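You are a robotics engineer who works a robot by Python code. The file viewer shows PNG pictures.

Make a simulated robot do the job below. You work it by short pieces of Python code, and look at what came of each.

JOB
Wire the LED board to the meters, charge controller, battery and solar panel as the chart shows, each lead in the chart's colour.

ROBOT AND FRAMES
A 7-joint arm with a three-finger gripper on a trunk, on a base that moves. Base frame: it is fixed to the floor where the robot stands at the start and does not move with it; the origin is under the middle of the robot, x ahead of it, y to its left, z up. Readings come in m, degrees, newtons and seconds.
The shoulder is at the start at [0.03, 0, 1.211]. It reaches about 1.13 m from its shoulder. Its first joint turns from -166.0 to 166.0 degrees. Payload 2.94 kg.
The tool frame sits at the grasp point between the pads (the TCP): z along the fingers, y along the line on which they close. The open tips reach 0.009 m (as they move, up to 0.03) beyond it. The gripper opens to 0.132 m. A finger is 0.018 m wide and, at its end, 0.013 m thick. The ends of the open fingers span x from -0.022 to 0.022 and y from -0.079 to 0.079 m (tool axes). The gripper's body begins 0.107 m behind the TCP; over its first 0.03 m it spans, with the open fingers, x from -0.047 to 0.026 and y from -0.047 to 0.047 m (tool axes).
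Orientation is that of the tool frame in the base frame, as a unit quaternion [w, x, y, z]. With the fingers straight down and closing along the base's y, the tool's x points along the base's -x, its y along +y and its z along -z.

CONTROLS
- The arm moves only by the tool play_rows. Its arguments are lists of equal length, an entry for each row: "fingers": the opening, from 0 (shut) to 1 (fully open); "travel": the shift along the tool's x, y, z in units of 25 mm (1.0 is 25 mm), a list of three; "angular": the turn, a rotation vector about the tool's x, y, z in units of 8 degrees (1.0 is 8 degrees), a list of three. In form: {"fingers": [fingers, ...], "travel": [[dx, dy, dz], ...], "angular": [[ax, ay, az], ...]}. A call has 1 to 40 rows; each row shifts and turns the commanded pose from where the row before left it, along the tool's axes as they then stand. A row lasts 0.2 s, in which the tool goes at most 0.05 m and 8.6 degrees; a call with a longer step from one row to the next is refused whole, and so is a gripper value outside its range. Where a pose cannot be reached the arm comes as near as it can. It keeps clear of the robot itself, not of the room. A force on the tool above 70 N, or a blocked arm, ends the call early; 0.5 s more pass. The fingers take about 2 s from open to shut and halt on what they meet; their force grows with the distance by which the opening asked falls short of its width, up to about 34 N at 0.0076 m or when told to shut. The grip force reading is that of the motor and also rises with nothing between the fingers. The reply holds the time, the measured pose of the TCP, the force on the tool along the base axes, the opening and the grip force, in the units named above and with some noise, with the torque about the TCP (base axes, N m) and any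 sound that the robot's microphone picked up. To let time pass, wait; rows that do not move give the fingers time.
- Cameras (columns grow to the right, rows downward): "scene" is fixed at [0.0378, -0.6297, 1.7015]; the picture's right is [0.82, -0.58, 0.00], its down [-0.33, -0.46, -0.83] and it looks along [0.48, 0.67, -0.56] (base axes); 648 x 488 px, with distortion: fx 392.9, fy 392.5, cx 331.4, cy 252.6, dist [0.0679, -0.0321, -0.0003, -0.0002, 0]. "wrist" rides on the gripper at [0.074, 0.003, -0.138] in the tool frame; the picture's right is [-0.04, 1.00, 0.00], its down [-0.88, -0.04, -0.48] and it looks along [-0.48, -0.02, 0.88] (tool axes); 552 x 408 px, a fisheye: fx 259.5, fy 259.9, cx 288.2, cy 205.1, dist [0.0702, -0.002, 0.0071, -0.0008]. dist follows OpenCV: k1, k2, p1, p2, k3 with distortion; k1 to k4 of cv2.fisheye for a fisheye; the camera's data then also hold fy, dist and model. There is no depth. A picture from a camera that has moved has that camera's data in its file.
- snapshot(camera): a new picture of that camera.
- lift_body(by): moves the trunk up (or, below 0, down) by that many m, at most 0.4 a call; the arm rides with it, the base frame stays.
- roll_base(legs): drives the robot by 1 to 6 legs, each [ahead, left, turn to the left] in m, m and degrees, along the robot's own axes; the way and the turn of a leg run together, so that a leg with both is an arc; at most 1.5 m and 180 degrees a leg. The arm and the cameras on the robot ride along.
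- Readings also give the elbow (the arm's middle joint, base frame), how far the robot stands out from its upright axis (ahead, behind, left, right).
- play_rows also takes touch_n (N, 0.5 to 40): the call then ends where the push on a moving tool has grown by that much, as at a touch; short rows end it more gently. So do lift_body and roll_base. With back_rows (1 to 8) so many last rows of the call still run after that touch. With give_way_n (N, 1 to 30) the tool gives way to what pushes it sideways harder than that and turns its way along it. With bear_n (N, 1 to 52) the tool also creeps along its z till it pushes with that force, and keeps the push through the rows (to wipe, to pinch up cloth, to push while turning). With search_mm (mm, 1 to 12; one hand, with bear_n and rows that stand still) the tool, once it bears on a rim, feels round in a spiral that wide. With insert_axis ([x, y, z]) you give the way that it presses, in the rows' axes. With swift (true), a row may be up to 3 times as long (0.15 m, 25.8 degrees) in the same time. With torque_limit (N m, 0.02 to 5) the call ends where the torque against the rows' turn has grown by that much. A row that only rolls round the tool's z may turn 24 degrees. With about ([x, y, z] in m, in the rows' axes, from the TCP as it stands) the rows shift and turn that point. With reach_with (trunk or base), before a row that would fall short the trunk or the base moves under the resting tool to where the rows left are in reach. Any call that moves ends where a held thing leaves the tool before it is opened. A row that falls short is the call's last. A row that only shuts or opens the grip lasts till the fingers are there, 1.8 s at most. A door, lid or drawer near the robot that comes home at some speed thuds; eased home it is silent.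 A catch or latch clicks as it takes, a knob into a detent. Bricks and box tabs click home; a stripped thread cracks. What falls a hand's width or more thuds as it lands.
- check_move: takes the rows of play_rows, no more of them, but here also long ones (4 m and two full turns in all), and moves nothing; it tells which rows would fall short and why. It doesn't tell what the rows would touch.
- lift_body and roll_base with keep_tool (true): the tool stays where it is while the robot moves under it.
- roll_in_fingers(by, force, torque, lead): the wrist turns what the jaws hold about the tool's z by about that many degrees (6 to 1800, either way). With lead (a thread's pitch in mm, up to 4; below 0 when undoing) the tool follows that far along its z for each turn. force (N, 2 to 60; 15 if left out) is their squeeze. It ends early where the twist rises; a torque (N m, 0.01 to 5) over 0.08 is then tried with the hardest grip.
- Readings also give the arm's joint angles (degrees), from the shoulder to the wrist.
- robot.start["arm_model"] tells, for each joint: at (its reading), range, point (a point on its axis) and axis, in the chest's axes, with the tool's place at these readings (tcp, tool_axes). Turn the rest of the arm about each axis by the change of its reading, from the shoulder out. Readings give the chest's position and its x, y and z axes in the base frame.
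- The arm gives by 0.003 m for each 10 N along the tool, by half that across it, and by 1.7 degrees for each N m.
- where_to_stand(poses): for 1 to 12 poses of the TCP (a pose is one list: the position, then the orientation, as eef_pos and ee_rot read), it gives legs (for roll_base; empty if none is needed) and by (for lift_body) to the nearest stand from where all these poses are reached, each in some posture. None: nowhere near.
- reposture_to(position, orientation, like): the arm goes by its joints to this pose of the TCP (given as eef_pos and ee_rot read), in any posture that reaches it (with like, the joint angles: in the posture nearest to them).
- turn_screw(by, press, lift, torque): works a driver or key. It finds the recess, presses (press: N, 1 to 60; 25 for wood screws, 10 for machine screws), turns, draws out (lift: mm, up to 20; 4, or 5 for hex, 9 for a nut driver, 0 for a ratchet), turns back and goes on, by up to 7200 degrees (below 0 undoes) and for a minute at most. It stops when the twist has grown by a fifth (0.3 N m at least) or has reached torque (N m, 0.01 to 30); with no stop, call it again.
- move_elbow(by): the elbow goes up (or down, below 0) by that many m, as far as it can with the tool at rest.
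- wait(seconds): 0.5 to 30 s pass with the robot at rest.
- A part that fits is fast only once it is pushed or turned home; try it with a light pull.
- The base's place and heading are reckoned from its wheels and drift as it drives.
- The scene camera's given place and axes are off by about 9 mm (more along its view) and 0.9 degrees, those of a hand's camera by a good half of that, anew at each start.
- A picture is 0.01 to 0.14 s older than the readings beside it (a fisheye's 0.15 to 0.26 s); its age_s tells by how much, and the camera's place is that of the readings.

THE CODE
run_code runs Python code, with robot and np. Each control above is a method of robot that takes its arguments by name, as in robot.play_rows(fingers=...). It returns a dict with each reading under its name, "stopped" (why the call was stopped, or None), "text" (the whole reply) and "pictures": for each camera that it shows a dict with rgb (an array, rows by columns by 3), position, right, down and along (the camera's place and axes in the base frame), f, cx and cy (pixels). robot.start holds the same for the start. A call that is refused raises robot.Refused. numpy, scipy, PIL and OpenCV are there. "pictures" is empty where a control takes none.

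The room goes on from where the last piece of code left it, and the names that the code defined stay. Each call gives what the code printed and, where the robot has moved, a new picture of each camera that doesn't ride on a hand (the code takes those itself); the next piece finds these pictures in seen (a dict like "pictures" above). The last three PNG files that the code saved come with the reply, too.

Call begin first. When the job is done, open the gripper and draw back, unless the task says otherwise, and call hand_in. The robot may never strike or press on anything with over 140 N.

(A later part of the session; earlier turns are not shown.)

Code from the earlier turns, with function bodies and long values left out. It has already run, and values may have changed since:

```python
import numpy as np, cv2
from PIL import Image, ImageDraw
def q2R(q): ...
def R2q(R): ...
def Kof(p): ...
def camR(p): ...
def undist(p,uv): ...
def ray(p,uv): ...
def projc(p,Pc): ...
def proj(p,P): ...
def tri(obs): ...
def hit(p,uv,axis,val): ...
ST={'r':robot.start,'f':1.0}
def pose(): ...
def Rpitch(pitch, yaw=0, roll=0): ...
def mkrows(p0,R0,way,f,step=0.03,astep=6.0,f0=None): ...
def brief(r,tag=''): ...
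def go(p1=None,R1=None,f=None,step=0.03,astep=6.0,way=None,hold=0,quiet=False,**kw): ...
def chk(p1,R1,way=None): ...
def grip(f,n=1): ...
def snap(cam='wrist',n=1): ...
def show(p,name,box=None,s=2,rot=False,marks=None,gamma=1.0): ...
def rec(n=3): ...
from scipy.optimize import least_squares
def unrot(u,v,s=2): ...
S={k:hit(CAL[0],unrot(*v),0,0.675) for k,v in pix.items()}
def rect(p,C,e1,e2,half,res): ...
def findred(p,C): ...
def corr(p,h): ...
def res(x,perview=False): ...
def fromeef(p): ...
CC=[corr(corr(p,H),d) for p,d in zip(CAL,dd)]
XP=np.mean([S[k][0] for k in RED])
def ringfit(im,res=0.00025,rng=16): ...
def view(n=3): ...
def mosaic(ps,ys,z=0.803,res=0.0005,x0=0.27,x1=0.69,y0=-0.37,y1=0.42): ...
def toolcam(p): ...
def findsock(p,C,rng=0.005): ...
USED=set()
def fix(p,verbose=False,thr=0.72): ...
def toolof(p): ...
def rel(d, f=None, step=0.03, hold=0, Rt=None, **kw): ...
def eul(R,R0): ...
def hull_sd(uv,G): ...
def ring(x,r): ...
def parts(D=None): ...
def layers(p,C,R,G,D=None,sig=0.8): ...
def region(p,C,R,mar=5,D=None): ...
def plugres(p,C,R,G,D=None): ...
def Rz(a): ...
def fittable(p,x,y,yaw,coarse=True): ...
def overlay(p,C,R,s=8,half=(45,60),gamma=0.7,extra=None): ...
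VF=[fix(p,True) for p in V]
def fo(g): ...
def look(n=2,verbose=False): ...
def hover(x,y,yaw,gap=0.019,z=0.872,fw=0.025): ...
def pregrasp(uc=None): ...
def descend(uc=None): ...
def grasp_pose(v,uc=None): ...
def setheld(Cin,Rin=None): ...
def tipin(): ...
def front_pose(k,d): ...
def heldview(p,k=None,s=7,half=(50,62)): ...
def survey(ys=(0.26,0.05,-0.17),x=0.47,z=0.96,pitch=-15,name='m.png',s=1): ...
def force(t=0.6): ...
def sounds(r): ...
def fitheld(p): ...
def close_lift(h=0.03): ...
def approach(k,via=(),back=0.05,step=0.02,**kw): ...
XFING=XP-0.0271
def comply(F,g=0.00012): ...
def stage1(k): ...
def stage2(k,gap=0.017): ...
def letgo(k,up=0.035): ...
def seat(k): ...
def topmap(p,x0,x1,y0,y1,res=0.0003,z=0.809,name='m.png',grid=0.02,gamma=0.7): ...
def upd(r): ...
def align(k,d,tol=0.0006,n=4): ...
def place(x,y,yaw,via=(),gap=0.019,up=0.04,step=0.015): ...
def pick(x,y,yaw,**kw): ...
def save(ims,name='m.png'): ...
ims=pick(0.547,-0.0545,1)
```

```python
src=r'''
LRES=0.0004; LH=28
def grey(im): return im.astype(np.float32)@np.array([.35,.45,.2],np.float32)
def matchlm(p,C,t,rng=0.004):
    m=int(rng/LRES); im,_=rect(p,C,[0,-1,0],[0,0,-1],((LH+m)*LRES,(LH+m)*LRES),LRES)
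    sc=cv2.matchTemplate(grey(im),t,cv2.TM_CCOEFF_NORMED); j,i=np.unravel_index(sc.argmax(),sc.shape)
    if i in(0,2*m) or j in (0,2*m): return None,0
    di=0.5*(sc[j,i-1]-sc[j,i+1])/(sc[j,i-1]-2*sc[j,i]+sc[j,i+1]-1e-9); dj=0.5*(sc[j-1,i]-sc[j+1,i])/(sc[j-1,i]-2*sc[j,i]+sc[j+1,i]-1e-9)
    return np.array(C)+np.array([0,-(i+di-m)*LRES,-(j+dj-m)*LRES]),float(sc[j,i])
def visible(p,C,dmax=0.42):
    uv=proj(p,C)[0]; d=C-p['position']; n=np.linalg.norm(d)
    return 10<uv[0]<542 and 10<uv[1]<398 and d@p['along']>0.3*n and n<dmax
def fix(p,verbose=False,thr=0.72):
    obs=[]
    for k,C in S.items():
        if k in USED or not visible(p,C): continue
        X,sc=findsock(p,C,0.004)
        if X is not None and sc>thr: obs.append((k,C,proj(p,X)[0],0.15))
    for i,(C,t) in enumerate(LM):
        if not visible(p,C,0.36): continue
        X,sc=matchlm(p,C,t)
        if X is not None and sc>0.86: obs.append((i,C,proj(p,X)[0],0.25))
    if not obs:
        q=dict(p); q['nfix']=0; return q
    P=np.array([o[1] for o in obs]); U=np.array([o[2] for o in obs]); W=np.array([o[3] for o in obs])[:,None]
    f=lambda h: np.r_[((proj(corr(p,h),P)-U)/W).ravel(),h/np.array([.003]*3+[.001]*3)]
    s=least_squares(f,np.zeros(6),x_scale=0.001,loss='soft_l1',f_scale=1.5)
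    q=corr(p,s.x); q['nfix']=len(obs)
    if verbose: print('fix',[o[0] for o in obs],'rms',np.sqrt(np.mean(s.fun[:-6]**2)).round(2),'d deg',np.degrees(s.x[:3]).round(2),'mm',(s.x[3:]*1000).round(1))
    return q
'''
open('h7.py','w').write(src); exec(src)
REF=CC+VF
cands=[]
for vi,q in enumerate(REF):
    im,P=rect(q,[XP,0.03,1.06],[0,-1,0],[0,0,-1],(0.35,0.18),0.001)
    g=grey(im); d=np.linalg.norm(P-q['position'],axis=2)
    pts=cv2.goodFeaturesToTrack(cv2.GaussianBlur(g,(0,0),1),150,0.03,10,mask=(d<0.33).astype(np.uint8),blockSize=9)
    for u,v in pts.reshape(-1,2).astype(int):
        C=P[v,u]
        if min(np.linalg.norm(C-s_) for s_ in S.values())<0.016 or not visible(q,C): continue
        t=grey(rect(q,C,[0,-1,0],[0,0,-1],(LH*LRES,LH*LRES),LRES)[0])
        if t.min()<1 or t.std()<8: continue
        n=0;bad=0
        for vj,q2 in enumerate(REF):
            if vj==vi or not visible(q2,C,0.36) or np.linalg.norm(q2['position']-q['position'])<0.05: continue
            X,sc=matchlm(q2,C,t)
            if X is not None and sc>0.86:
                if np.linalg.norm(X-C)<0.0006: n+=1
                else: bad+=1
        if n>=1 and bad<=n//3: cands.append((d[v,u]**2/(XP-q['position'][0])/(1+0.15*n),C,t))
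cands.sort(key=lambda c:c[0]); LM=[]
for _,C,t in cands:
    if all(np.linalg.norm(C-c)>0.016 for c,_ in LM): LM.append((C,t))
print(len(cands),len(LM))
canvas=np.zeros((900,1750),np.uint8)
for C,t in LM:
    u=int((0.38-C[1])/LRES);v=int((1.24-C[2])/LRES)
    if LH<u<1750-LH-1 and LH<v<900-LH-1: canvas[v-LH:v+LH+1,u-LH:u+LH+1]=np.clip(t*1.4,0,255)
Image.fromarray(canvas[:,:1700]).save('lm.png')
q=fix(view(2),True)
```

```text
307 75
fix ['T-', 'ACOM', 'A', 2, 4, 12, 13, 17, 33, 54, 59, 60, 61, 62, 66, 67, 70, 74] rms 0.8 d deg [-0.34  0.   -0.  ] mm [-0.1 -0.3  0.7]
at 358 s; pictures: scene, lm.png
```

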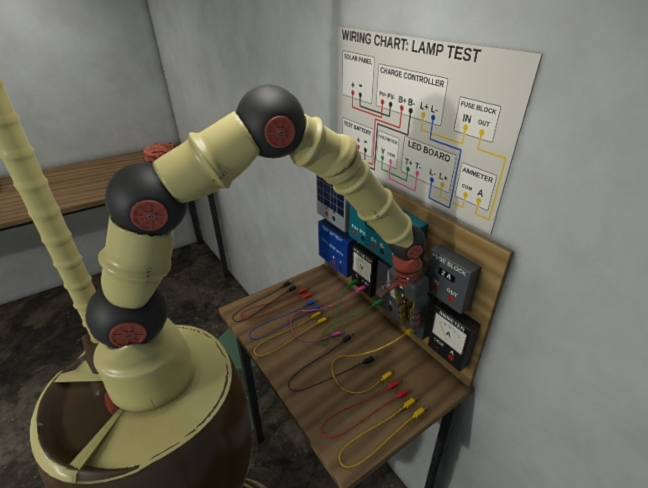

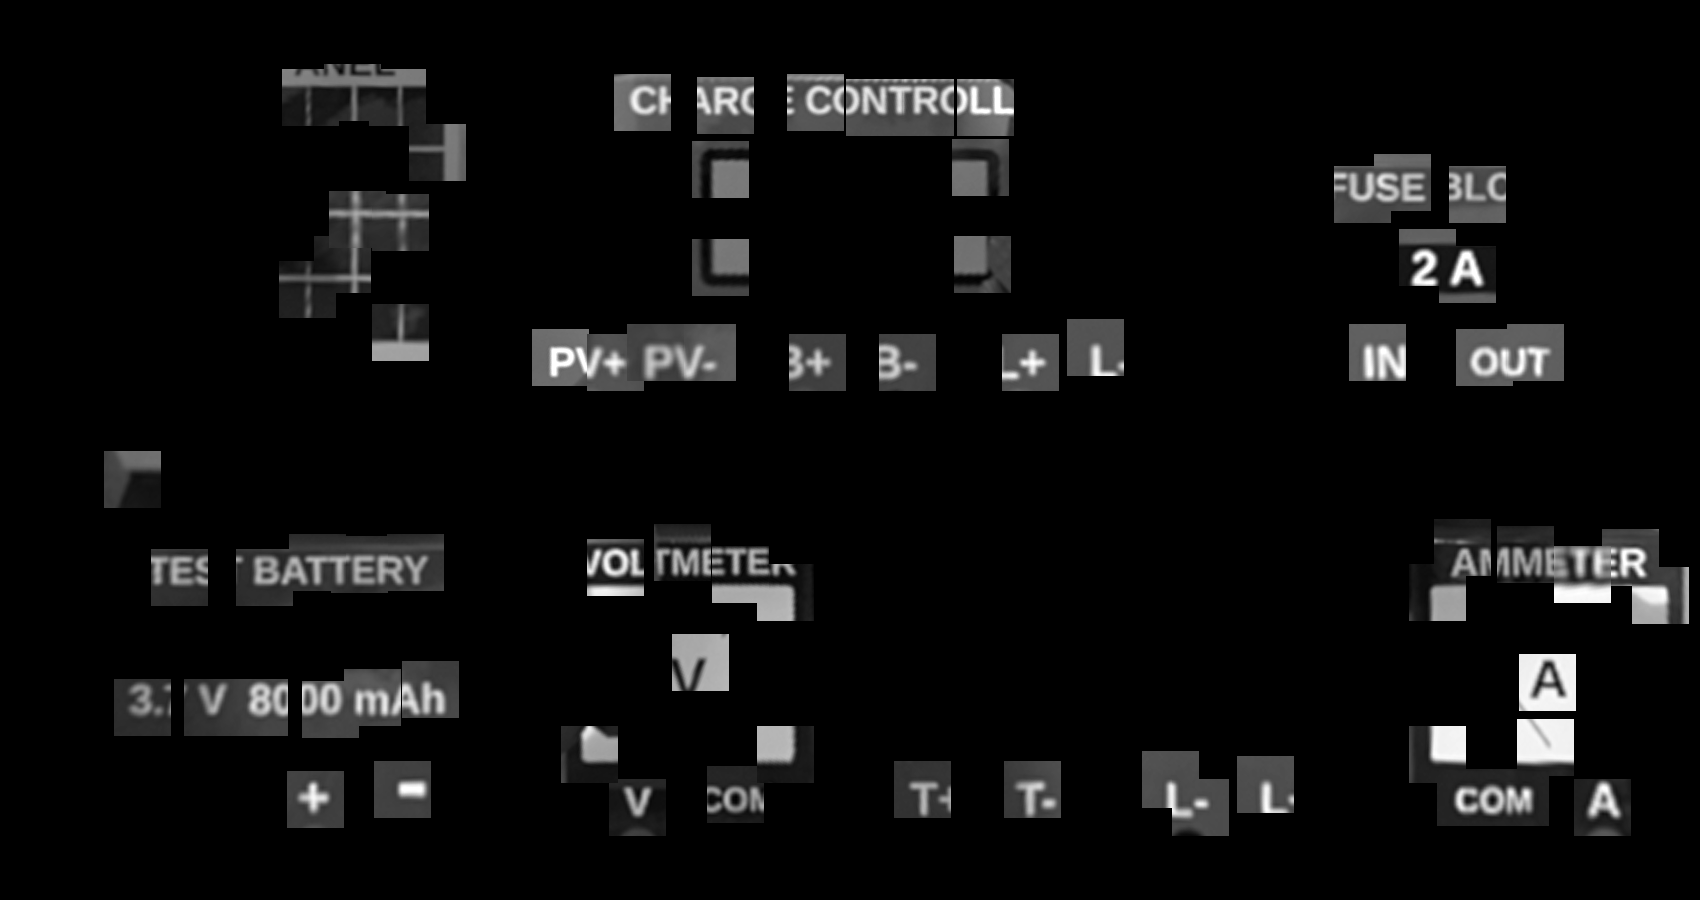

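```python
go([0.58,-0.17,0.97],Rpitch(11))
for x in (0.345,0.365,0.385):
    T,R=grasp_pose([x,0.06,90])
    chk(None,None,way=[(np.array([0.45,-0.17,0.9]),Rpitch(11,30)),(np.array([0.39,-0.06,0.88]),Rpitch(11,70)),(T+[0,0,0.03],R),(T,R)])
```

```text
t 359.5 p [ 0.5782 -0.169   0.9695] F [0.0, 0.4, -0.1] T [-0.01, -0.02, -0.02] gap 0.0191 grip 0.2 | stop: None
every row is in reach
every row is in reach
every row is in reach
at 360 s; pictures: scene
```

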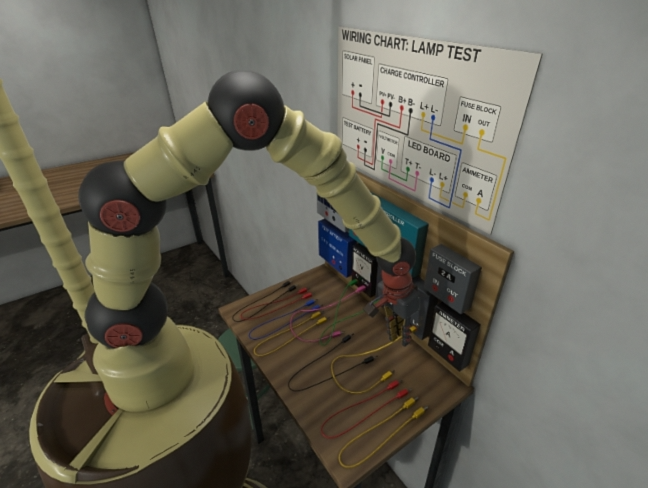

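```python
ims=pick(0.555,-0.191,-4)
if ims:
    ims.append(place(0.35,0.058,85,via=[[0.53,-0.18,0.92,0],[0.47,-0.14,0.94,25],[0.40,-0.05,0.92,60],[0.355,0.03,0.88,85]])); save(ims)
    print(ST['r']['joint angles'])
    go([0.40,0.0,0.96],Rpitch(0,50)); go([0.48,-0.08,0.98],Rpitch(-15),f=fo(0.11)); p=look(3); topmap(p,0.29,0.62,-0.31,0.14,name='t.png')
```

```text
plug [ 0.5537 -0.1913 -4.0116] rms 6.4 nfix 9
pregrasp err mm [ 0.8 -0.1  0.9] nfix 5
 t 367.4 p [ 0.5439 -0.1877  0.8329] F [-1.0, -0.2, 1.4] T [0.02, 0.06, 0.01] gap 0.019 grip 0.1 | stop: stopped in row 16: the force on the tool changed by as much as was asked; the commanded pose now lies on the row's line, as far along as the tool got
down err mm [-1.1  0.9  0.1] eef z 0.8329
grip t 369.3 p [ 0.5437 -0.1875  0.8316] F [-0.9, 0.5, 0.0] T [0.0, 0.0, -0.03] gap 0.0119 grip 33.9 | stop: None
held: du mm 1.5 rms 5.2 gap 0.0119
 t 379.7 p [0.3503 0.0453 0.8308] F [0.0, -0.8, 1.7] T [-0.04, -0.01, 0.03] gap 0.0119 grip 34.0 | stop: stopped in row 7: the force on the tool changed by as much as was asked; the commanded pose now lies on the row's line, as far along as the tool got
grip t 380.6 p [0.349  0.046  0.8324] F [0.6, 0.7, 1.9] T [-0.03, 0.02, 0.03] gap 0.0189 grip 0.0 | stop: None
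[1.1, -15.3, 72.3, 106.1, 35.5, 19.2, -119.9]
 t 384.2 p [0.4009 0.0011 0.9601] F [0.5, 0.3, 0.2] T [-0.05, 0.0, 0.0] gap 0.0193 grip 0.1 | stop: None
 t 386.6 p [ 0.4779 -0.0807  0.9811] F [0.6, -0.6, 0.0] T [0.02, 0.0, 0.0] gap 0.1096 grip 0.1 | stop: None
map: x=0.6200-row*0.0003, y=0.1400-col*0.0003
at 387 s; pictures: scene, m.png, t.png
```

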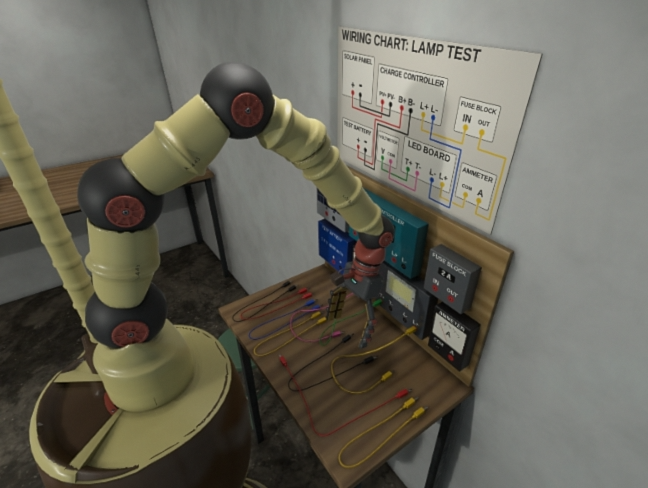

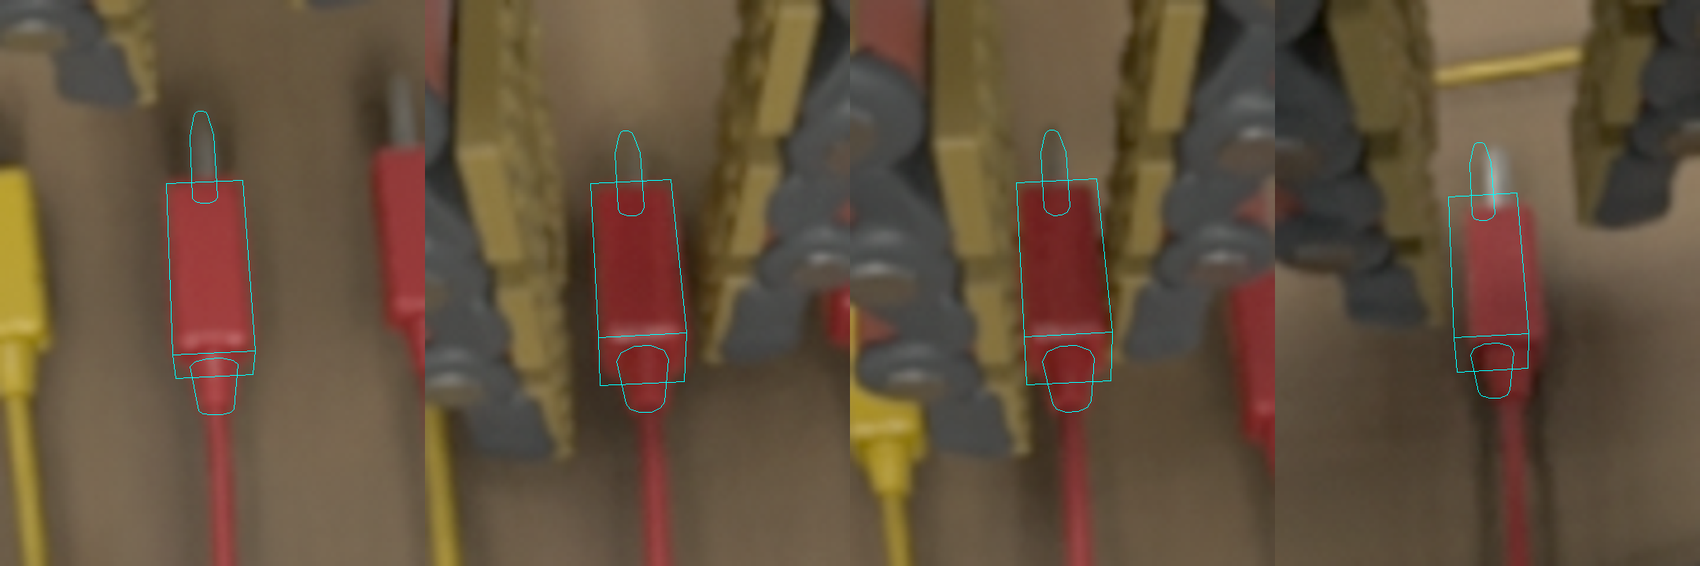

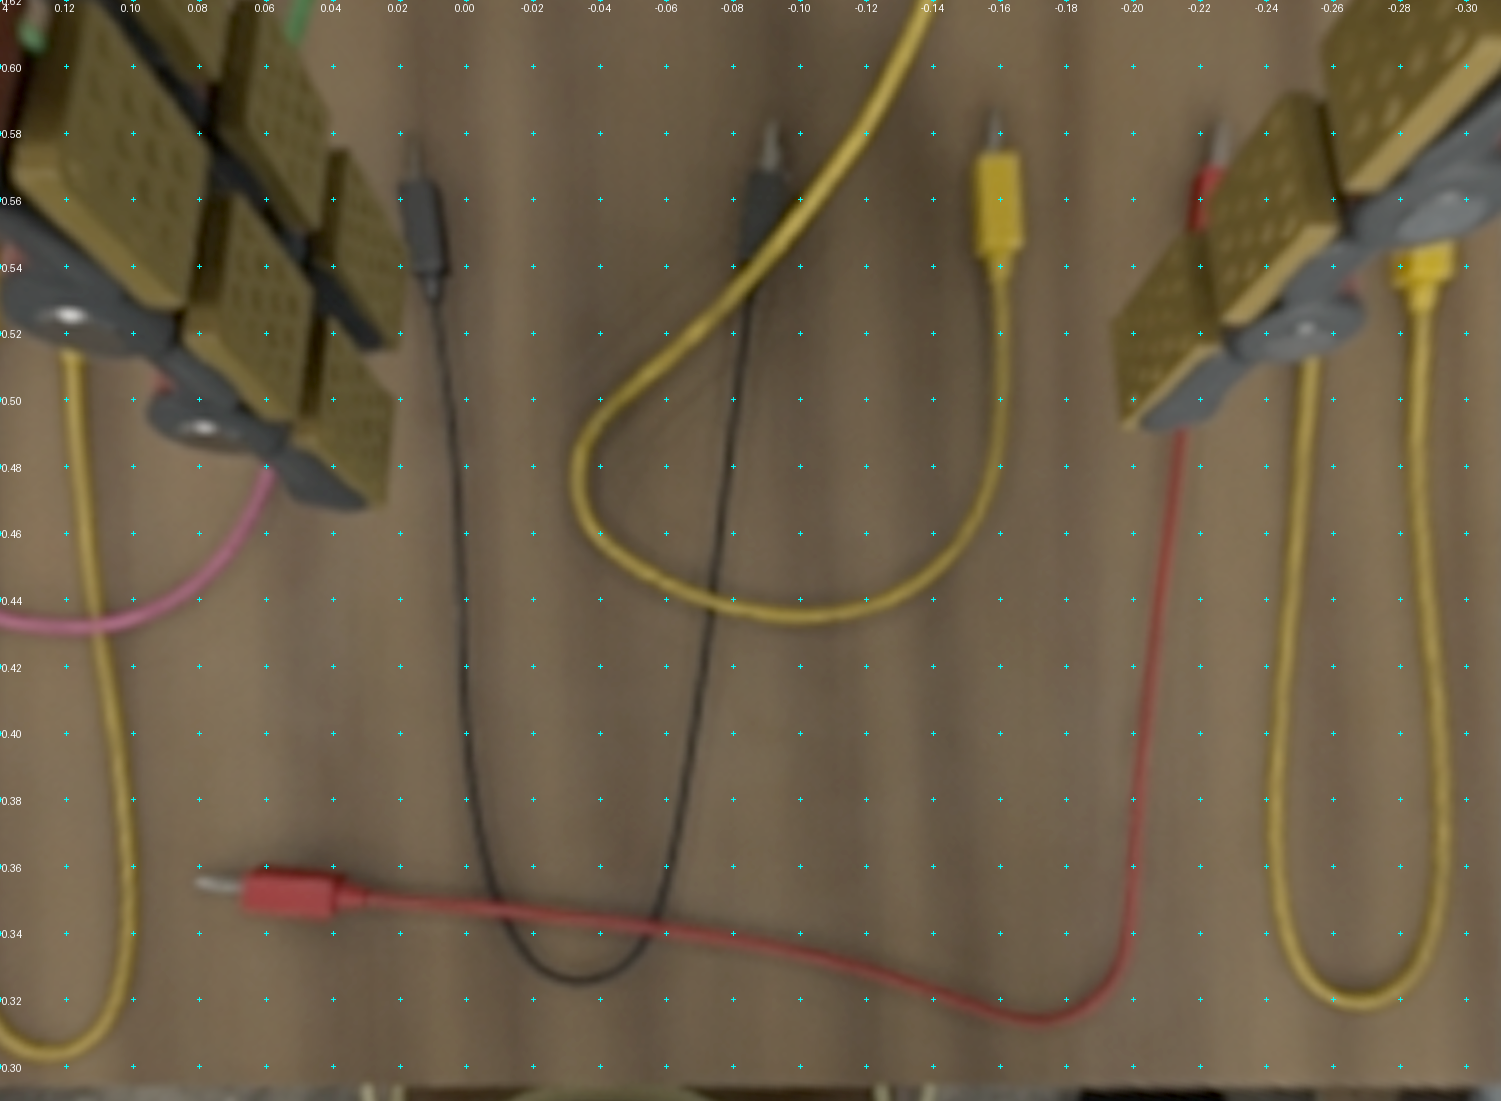

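```python
go([0.56,-0.22,0.95],Rpitch(11),f=fo(0.019),hold=3)
ims=pick(0.555,-0.224,-5)
if ims:
    ims.append(place(0.392,0.055,85,via=[[0.53,-0.21,0.92,0],[0.48,-0.16,0.94,25],[0.42,-0.06,0.92,60],[0.395,0.025,0.88,85]])); save(ims)
    go([0.42,0.0,0.96],Rpitch(0,50)); go([0.48,-0.06,0.98],Rpitch(-15),f=fo(0.11)); p=look(3); topmap(p,0.29,0.62,-0.31,0.14,name='t.png')
```

```text
t 389.6 p [ 0.5606 -0.2189  0.9491] F [0.4, 0.0, -0.4] T [0.0, 0.01, 0.0] gap 0.0187 grip 0.0 | stop: None
plug [ 0.5546 -0.2242 -7.5537] rms 8.2 nfix 9
pregrasp err mm [-0.3  1.   0.6] nfix 6
 t 397.2 p [ 0.5452 -0.2225  0.8335] F [-0.1, -0.4, 1.0] T [-0.01, 0.03, 0.02] gap 0.0187 grip 0.0 | stop: stopped in row 16: the force on the tool changed by as much as was asked; the commanded pose now lies on the row's line, as far along as the tool got
down err mm [ 0.3 -1.7  0.6] eef z 0.8335
grip t 398.9 p [ 0.5454 -0.2227  0.8338] F [-0.5, -0.3, 0.3] T [0.01, -0.03, -0.04] gap 0.0117 grip 33.7 | stop: None
held: du mm -0.5 rms 6.0 gap 0.0117
 t 409.4 p [0.3912 0.0452 0.8325] F [1.0, -0.2, 1.6] T [-0.05, 0.02, 0.01] gap 0.0117 grip 33.8 | stop: stopped in row 7: the force on the tool changed by as much as was asked; the commanded pose now lies on the row's line, as far along as the tool got
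grip t 410.3 p [0.3908 0.0457 0.8324] F [1.6, -0.6, 1.4] T [-0.05, -0.04, 0.0] gap 0.0185 grip 0.0 | stop: None
 t 413.9 p [ 0.42   -0.0016  0.9592] F [-0.2, 0.3, -0.4] T [0.0, 0.05, 0.0] gap 0.0192 grip 0.0 | stop: None
 t 416.3 p [ 0.4788 -0.0592  0.9799] F [0.2, -0.7, 0.0] T [-0.02, -0.01, -0.02] gap 0.11 grip 0.2 | stop: None
map: x=0.6200-row*0.0003, y=0.1400-col*0.0003
at 417 s; pictures: scene, m.png, t.png
```

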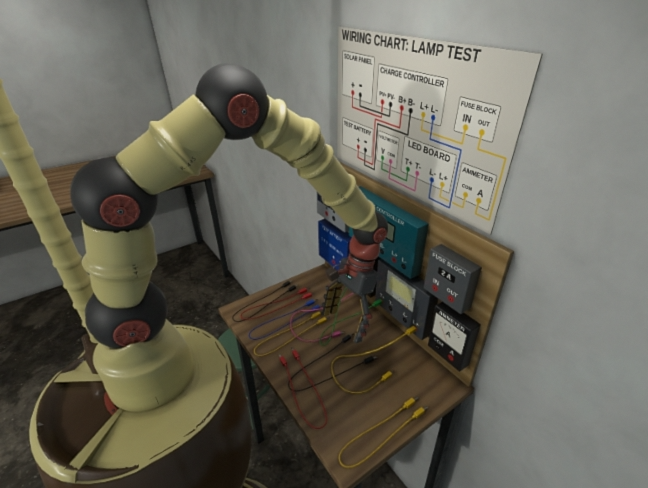

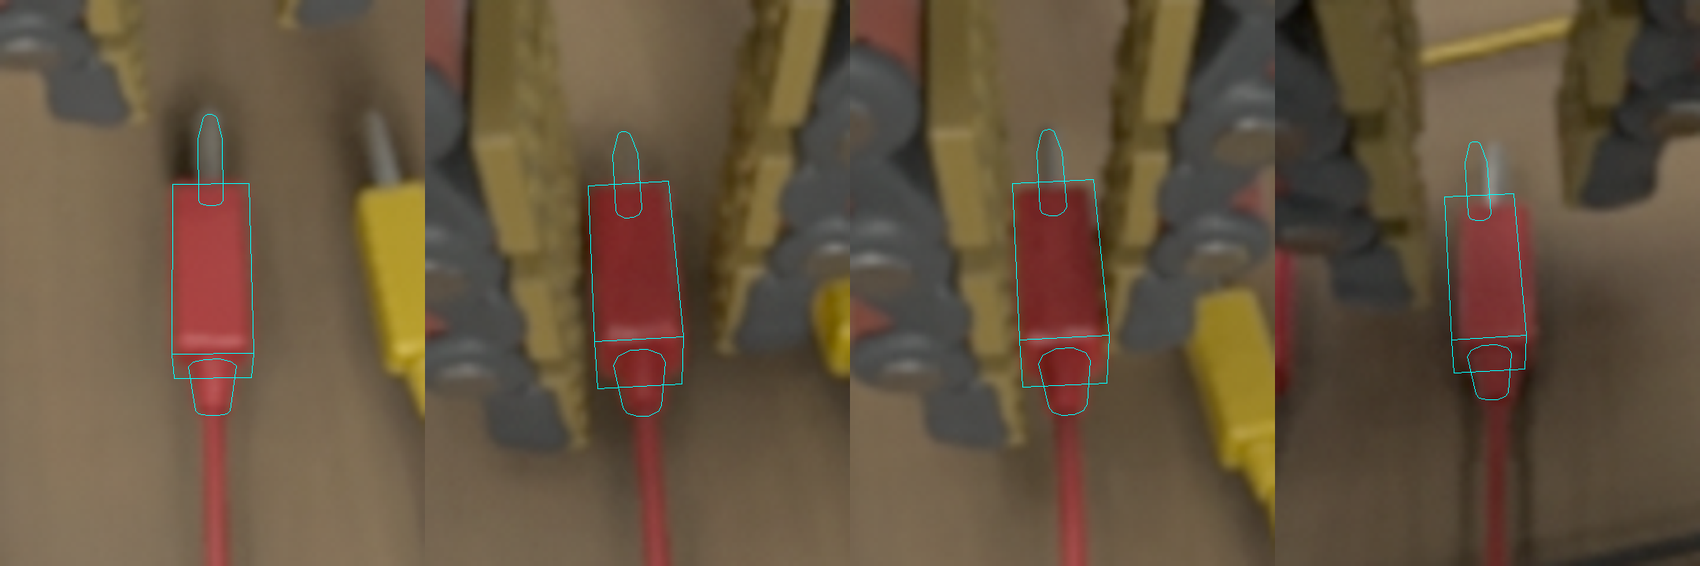

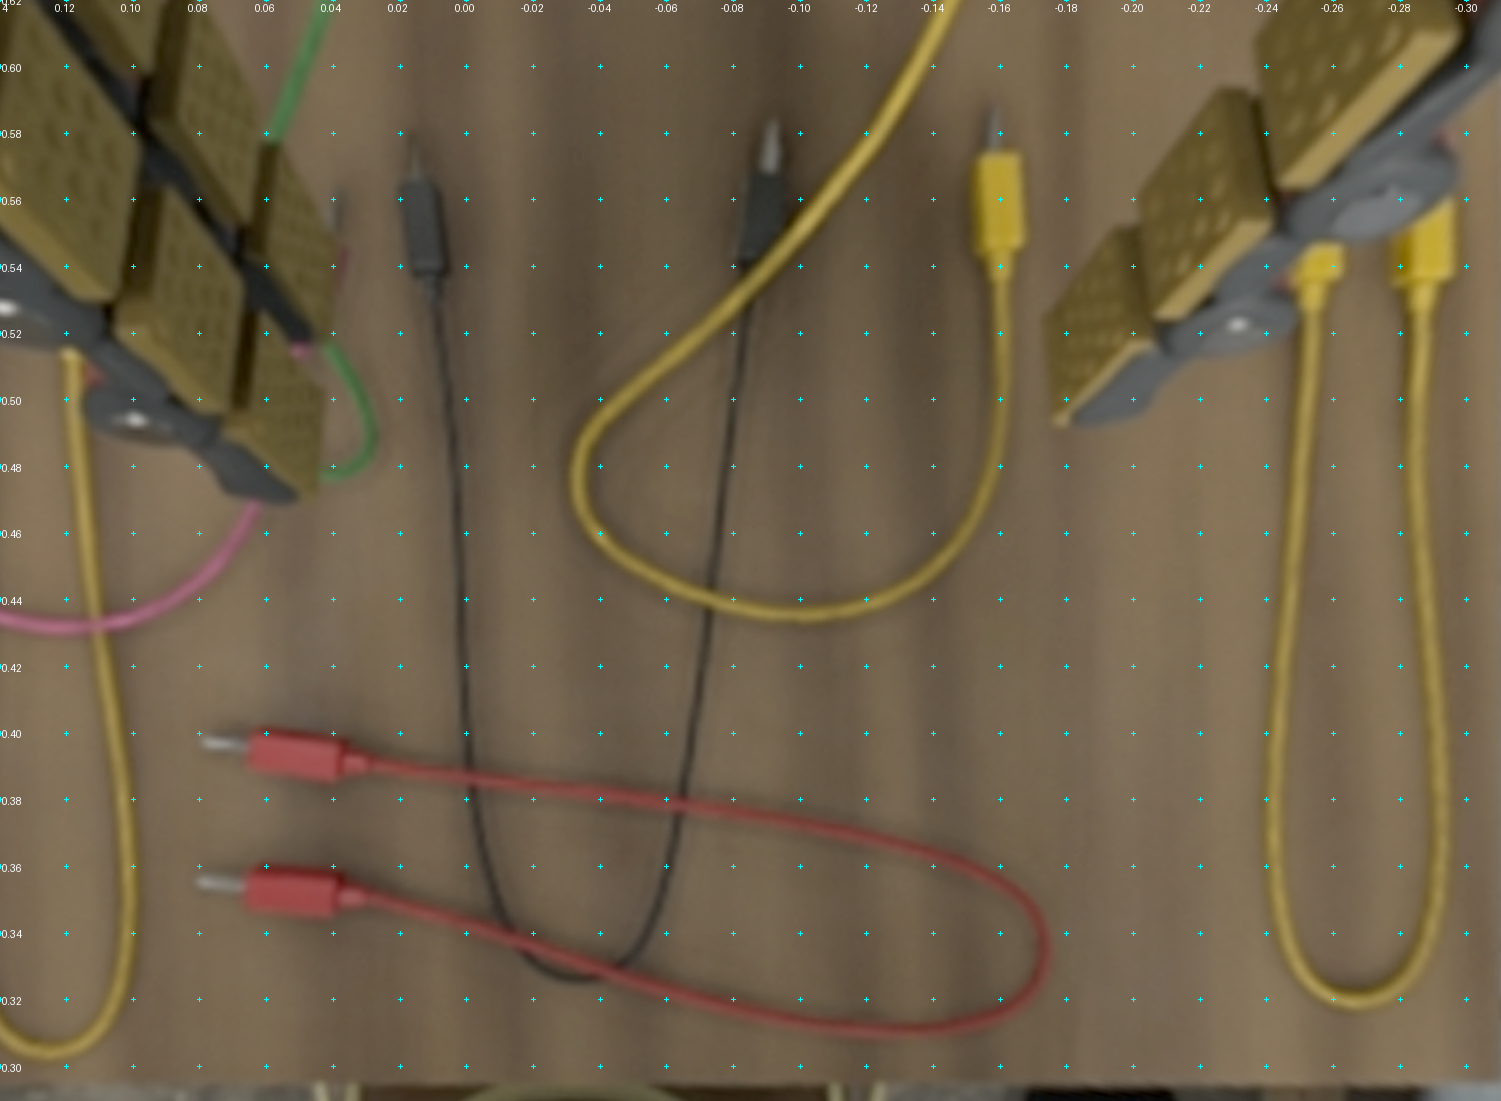

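```python
go([0.56,-0.17,0.97],Rpitch(11),f=fo(0.019),hold=3)
ims=pick(0.560,-0.1595,3,fw=0.015)
if ims:
    ims.append(approach('ACOM',via=[[0.55,-0.19,0.90],[0.56,-0.215,0.927]])); save(ims,'a.png')
    seat('ACOM')
```

```text
t 419.3 p [ 0.5604 -0.17    0.9698] F [0.2, 1.0, 0.2] T [0.0, 0.03, 0.0] gap 0.0189 grip 0.1 | stop: None
plug [ 0.5587 -0.1595  3.1304] rms 8.3 nfix 8
pregrasp err mm [-0.6  1.7  1.7] nfix 2
 t 426.7 p [ 0.5494 -0.158   0.832 ] F [-0.1, 0.0, -0.7] T [0.02, -0.02, -0.02] gap 0.0186 grip 0.1 | stop: stopped in row 17: the force on the tool changed by as much as was asked; the commanded pose now lies on the row's line, as far along as the tool got
down err mm [0.3 1.5 0.8] eef z 0.8321
grip t 428.4 p [ 0.5496 -0.1577  0.8315] F [0.4, 0.8, 0.4] T [-0.03, -0.03, 0.01] gap 0.012 grip 34.4 | stop: None
held: du mm 1.0 rms 6.7 gap 0.012
  joints [21.9, 20.4, 41.0, 81.2, 9.4, 27.0, -29.8] F [0.0, 0.6, 0.1]
  align ACOM tip err mm [ 7.1  0.2 -0.2] deg [0.1 0.3 0.1] nfix 8
  align ACOM tip err mm [ 0.2 -0.7  1.4] deg [-0.1  0.2 -0. ] nfix 7
  align ACOM tip err mm [0.2 0.  0.4] deg [-0.   0.3  0.1] nfix 7
  stage1 [[-1.5, 0.0, -0.3], [-1.4, -2.0, -2.4], [-4.1, -1.0, 0.8], [-3.0, 0.3, 0.3], [-4.5, -0.4, 0.2], [-5.0, -0.6, 1.2], [-8.8, -1.1, 1.8], [-10.5, 0.8, 1.2], [-15.8, -0.2, 2.4]] 
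  depth mm [12.5  0.   0.1] nfix 8
grip t 452.6 p [ 0.6485 -0.2154  0.9281] F [-3.2, 0.2, 0.3] T [-0.02, 0.09, 0.02] gap 0.017 grip 0.3 | stop: None
grip t 454.7 p [ 0.6453 -0.2153  0.9273] F [0.2, 0.0, -0.1] T [0.0, 0.01, -0.01] gap 0.0122 grip 33.4 | stop: None
   HEARD snap t 461.2
  stage2 [(-3.8, 0.6453), (-6.4, 0.6454), (-9.3, 0.6454), (-8.8, 0.6462), (-7.1, 0.6485), (-11.7, 0.6487), (-14.8, 0.6488), (-17.9, 0.6489)] F [-17.9  -0.8   3.6] 
  finger clearance mm 1.5 gap 0.0122
grip t 468.5 p [ 0.6481 -0.2158  0.9248] F [-0.2, 0.3, 0.6] T [0.0, 0.0, -0.03] gap 0.0193 grip 0.1 | stop: None
at 470 s; pictures: scene, a.png, m.png, w.png
```

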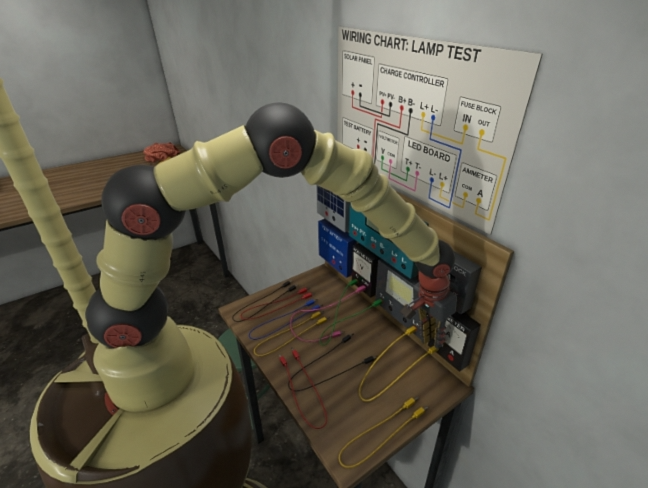

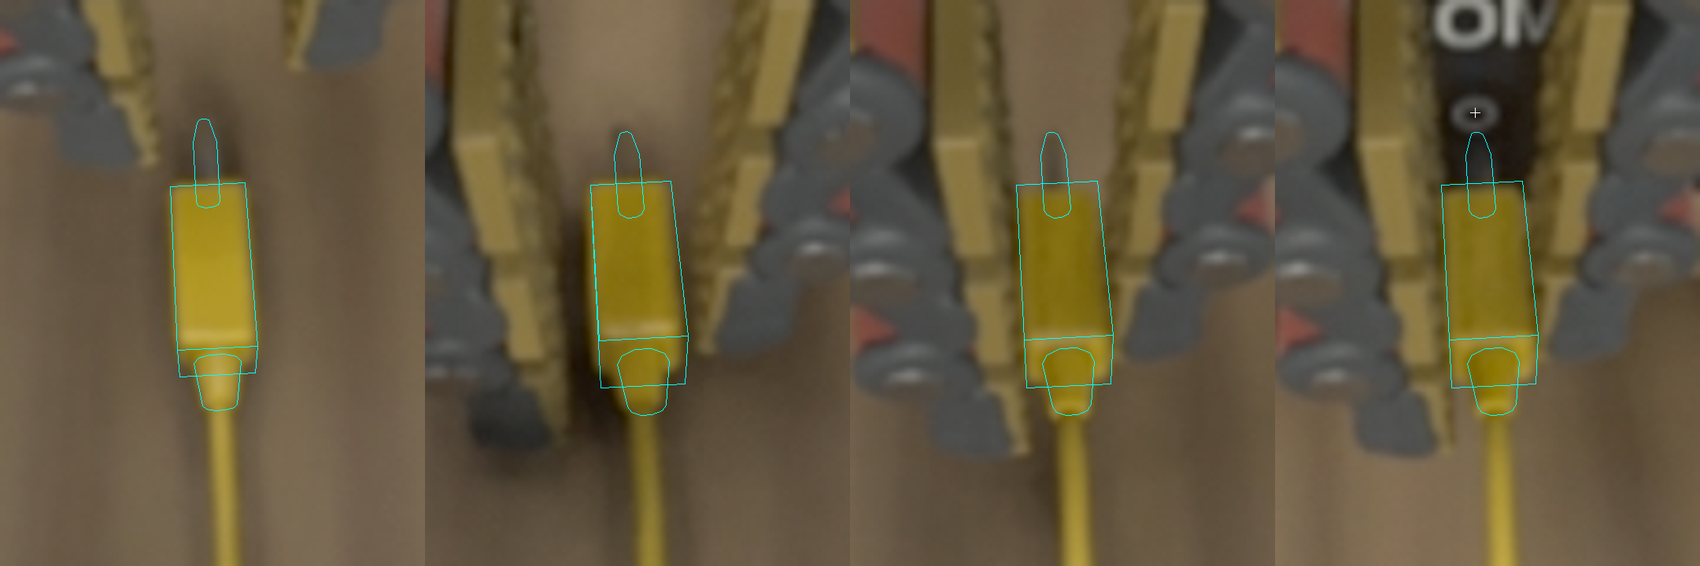

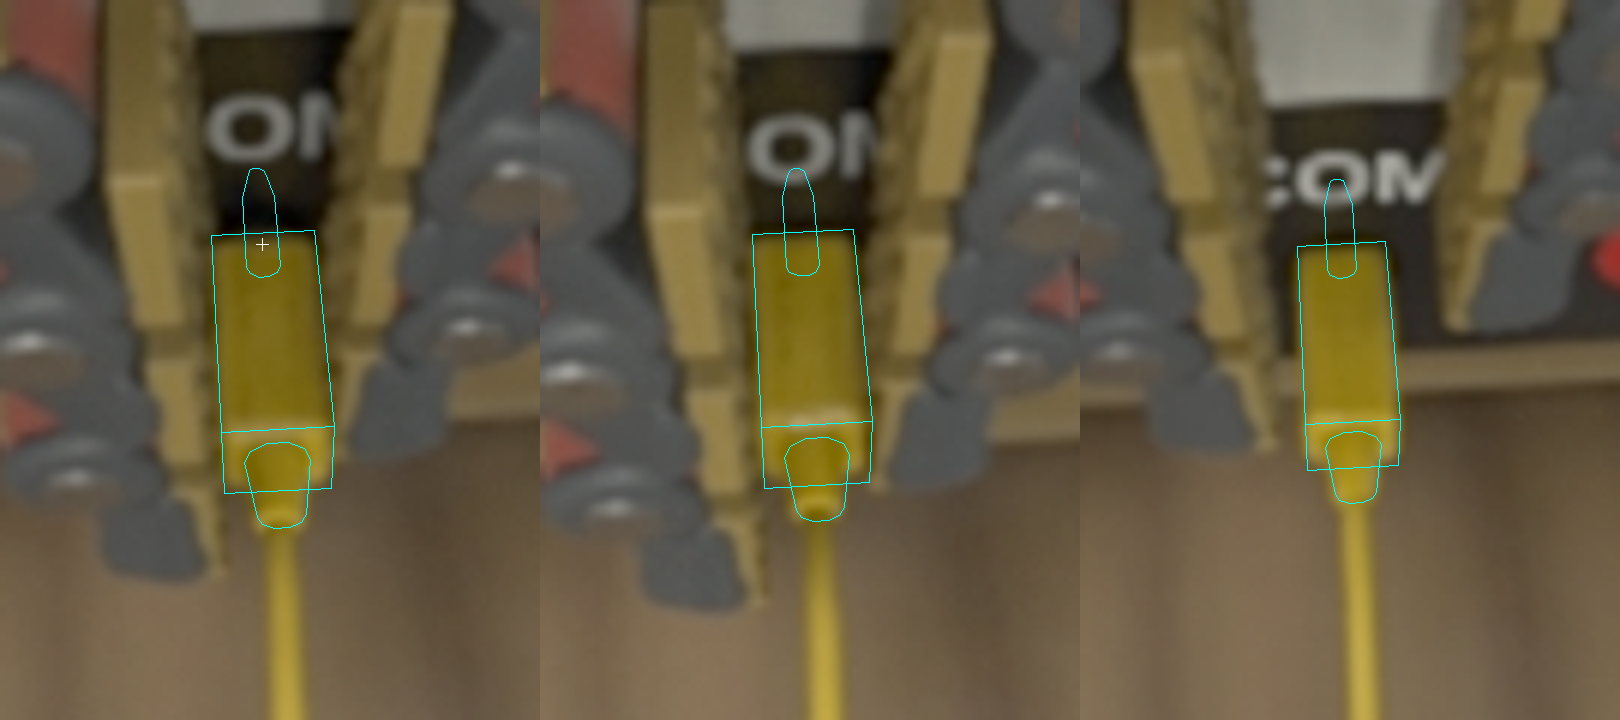

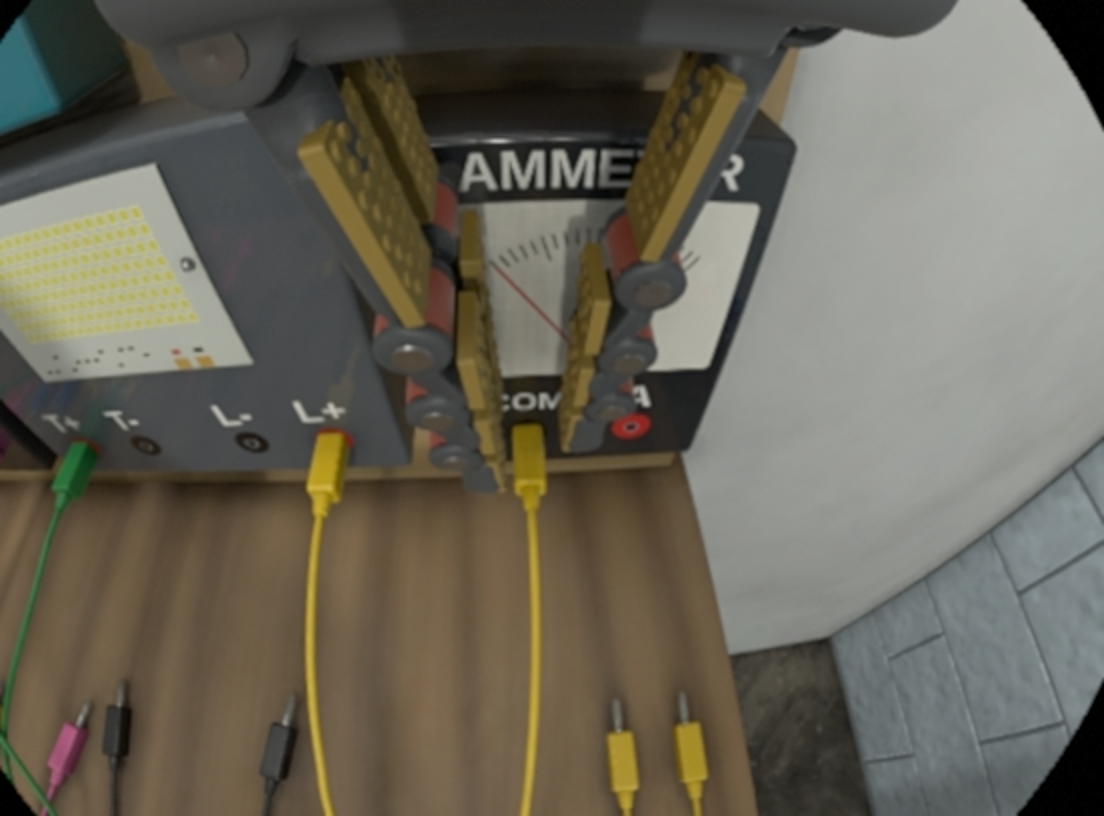

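```python
src=r'''
def stage1(k):
    T0,_=front_pose(k,0); x=ST['pv']['tp'][0]; F0,_=force(1.0)
    rel([T0[0]-x-0.001,0,0],step=0.002,quiet=True); x=T0[0]-0.001; F=np.zeros(3); log=[]
    while x+F[0]*0.00037<XFING-0.0035:
        d=comply(F)+[0.002,0,0]; x+=0.002; rel(d,step=0.001,quiet=True); F=force(0.7)[0]-F0; log.append(F.round(1).tolist())
        if F[0]<-8.5: break
    p=look(2); dep=(p['tp']-T0)*1000; ST['pv']=p; ST['F']=F; print('  stage1',log,'\n  depth mm',dep.round(1),'nfix',p['nfix'])
    ST['dep']=dep[0]/1000
    return dep[0]>7,heldview(p,k,s=6,half=(45,60))
def measure(x,y,yaw,n=3):
    p=look(n); v,e=fittable(p,x,y,yaw); print('plug',v,'rms',round(e,1),'nfix',p['nfix'])
    ST['plug']=v; ST['pv']=p
    return overlay(p,np.array([v[0],v[1],0.806]),Rz(v[2]),s=6)
'''
open('h7.py','a').write(src); exec(src)
go([0.58,-0.1,0.98],Rpitch(11),quiet=True)
go(way=[(np.array([0.55,-0.025,0.96]),Rpitch(11,-15)),(np.array([0.54,-0.02,0.87]),Rpitch(11,-15))],step=0.02,hold=1)
a=measure(0.537,0.044,-17); save([a]); show(ST['pv'],'w.png',rot=True,gamma=0.8)
```

```text
t 475.5 p [ 0.5413 -0.0219  0.8698] F [-0.2, -0.1, -2.0] T [0.0, 0.0, -0.02] gap 0.0193 grip 0.0 | stop: None
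plug [  0.5359   0.0462 -16.5872] rms 14.0 nfix 11
at 476 s; pictures: scene, m.png, w.png
```

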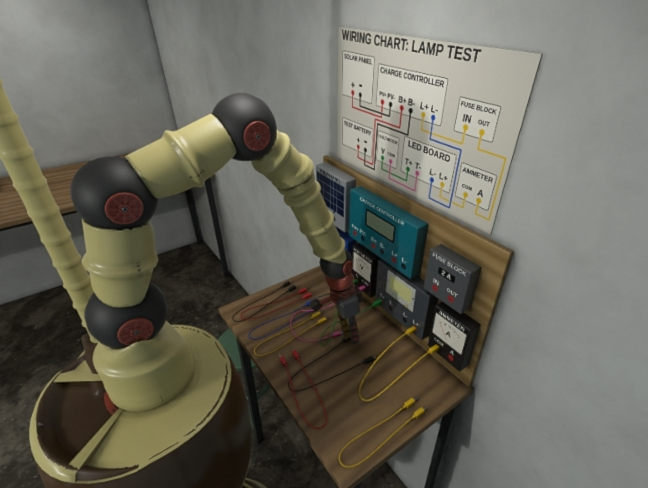

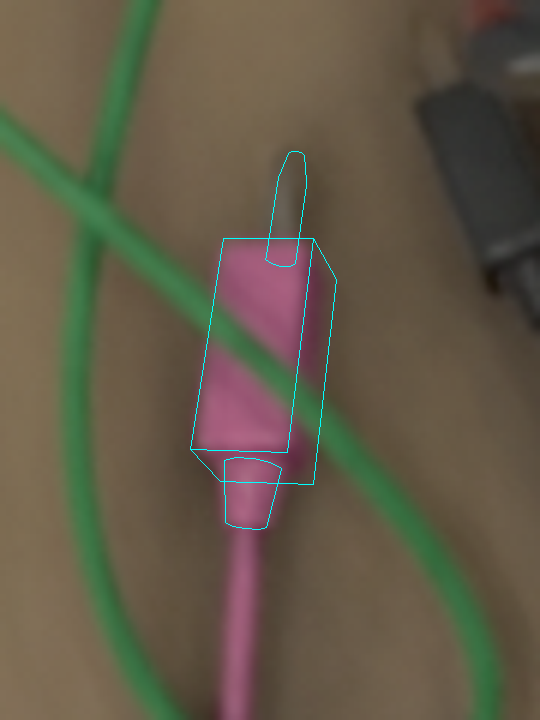

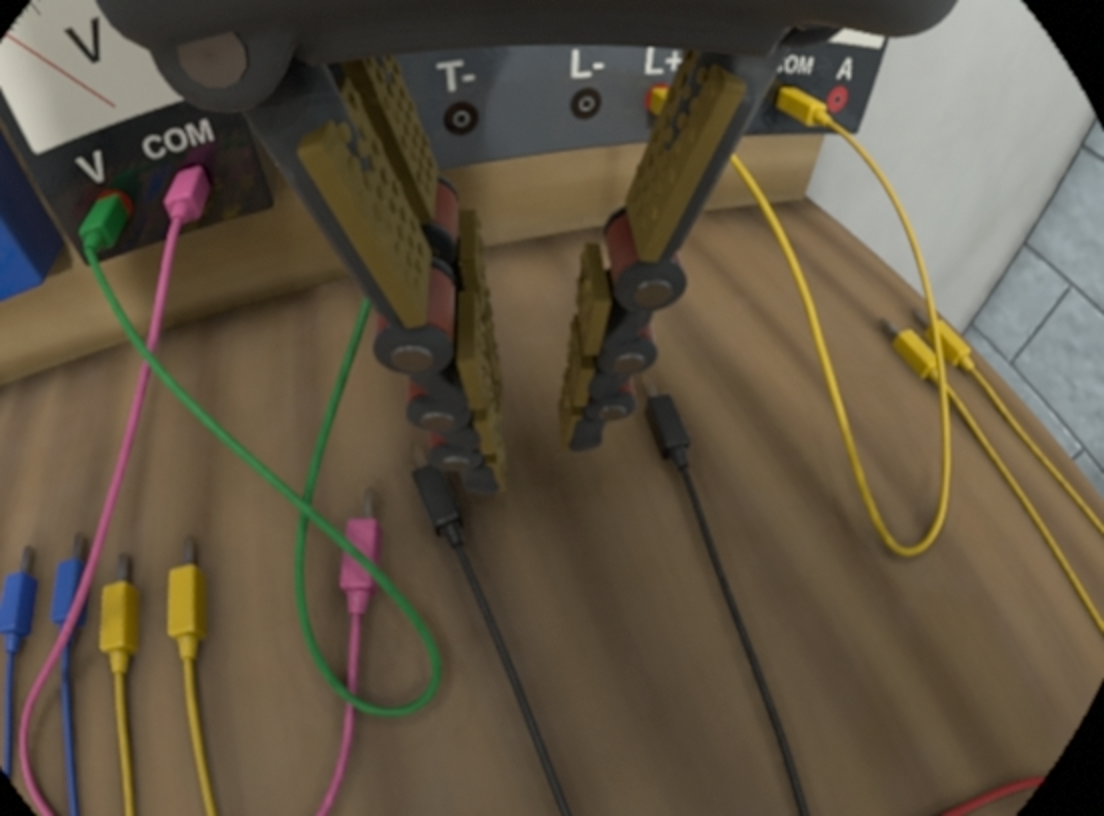

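```python
def sweep_in(uc=None,step=0.006):
    v=ST['plug']; T,R=grasp_pose(v,uc); d=T+[0,0,0.016]-ST['pv']['tp']
    rel([0,0,d[2]],Rt=R,step=0.01,quiet=True); r=rel([d[0],d[1],0],step=step,quiet=True,hold=2)
    p=look(2); ST['pv']=p; print('F',r['ft_force'],'pregrasp err mm',((p['tp']-T-[0,0,0.015])*1000).round(1),'nfix',p['nfix'])
    return overlay(p,np.array([v[0],v[1],0.806]),Rz(v[2]),s=6)
a=sweep_in(); save([a]); show(ST['pv'],'w.png',rot=True,gamma=0.8)
```

```text
F [0.8, -0.7, 0.3] pregrasp err mm [-1.4  0.8  1.3] nfix 2
at 481 s; pictures: scene, m.png, w.png
```

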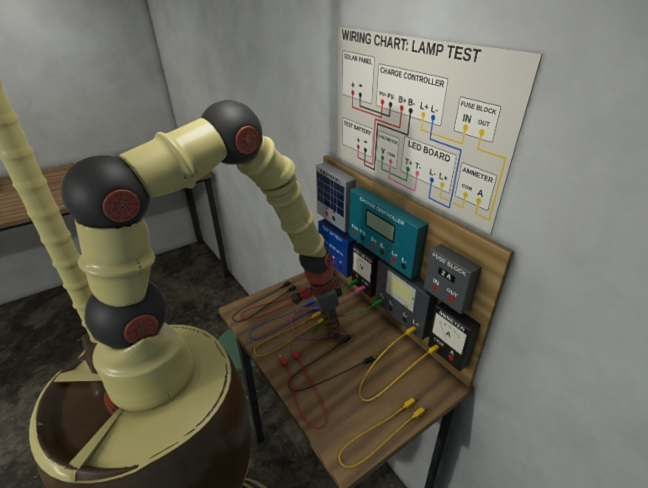

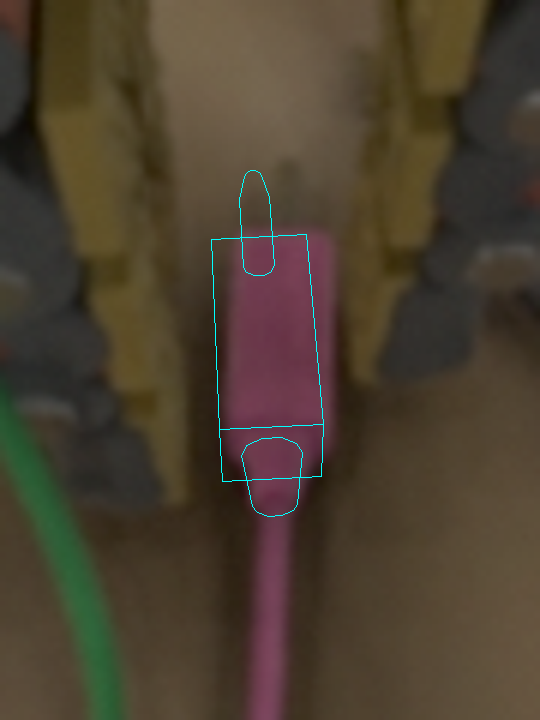

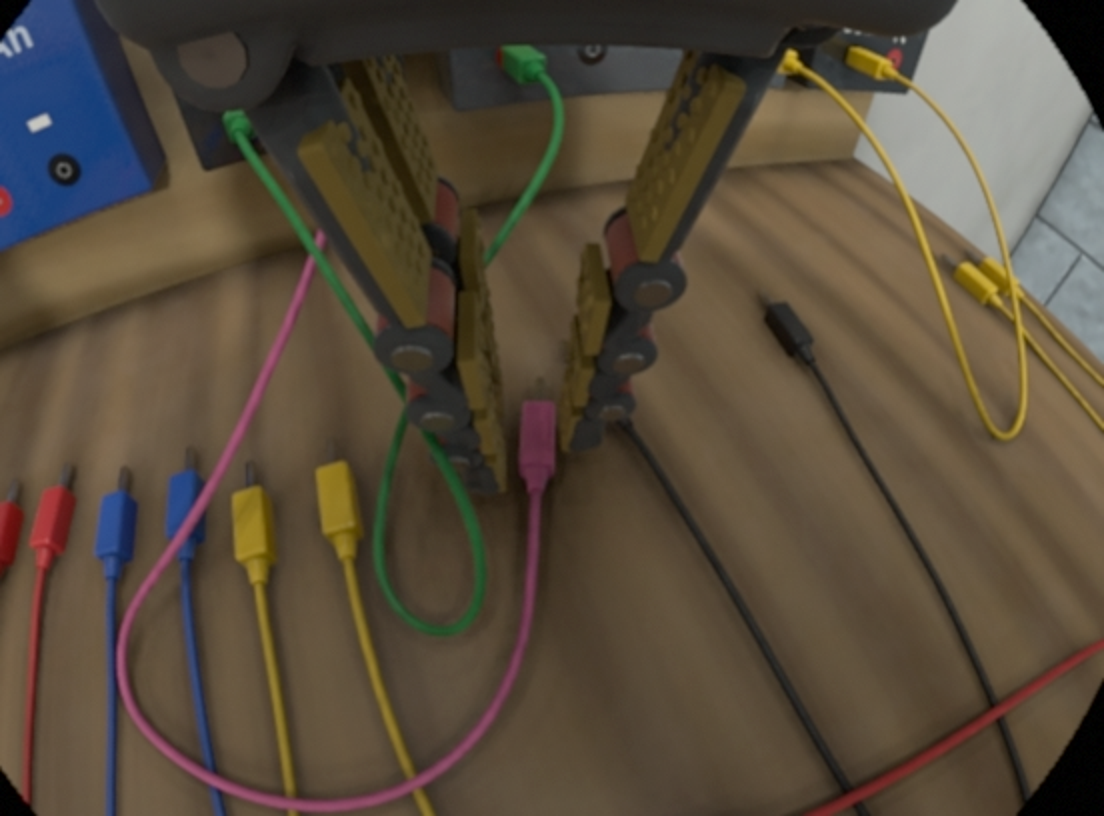

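```python
v=ST['plug']; a=measure(v[0],v[1]-0.002,v[2]-4)
b=pregrasp(); save([a,b])
```

```text
plug [  0.5363   0.0439 -22.0415] rms 3.7 nfix 2
pregrasp err mm [-0.5 -0.2 -1.2] nfix 0
at 482 s; pictures: scene, m.png
```

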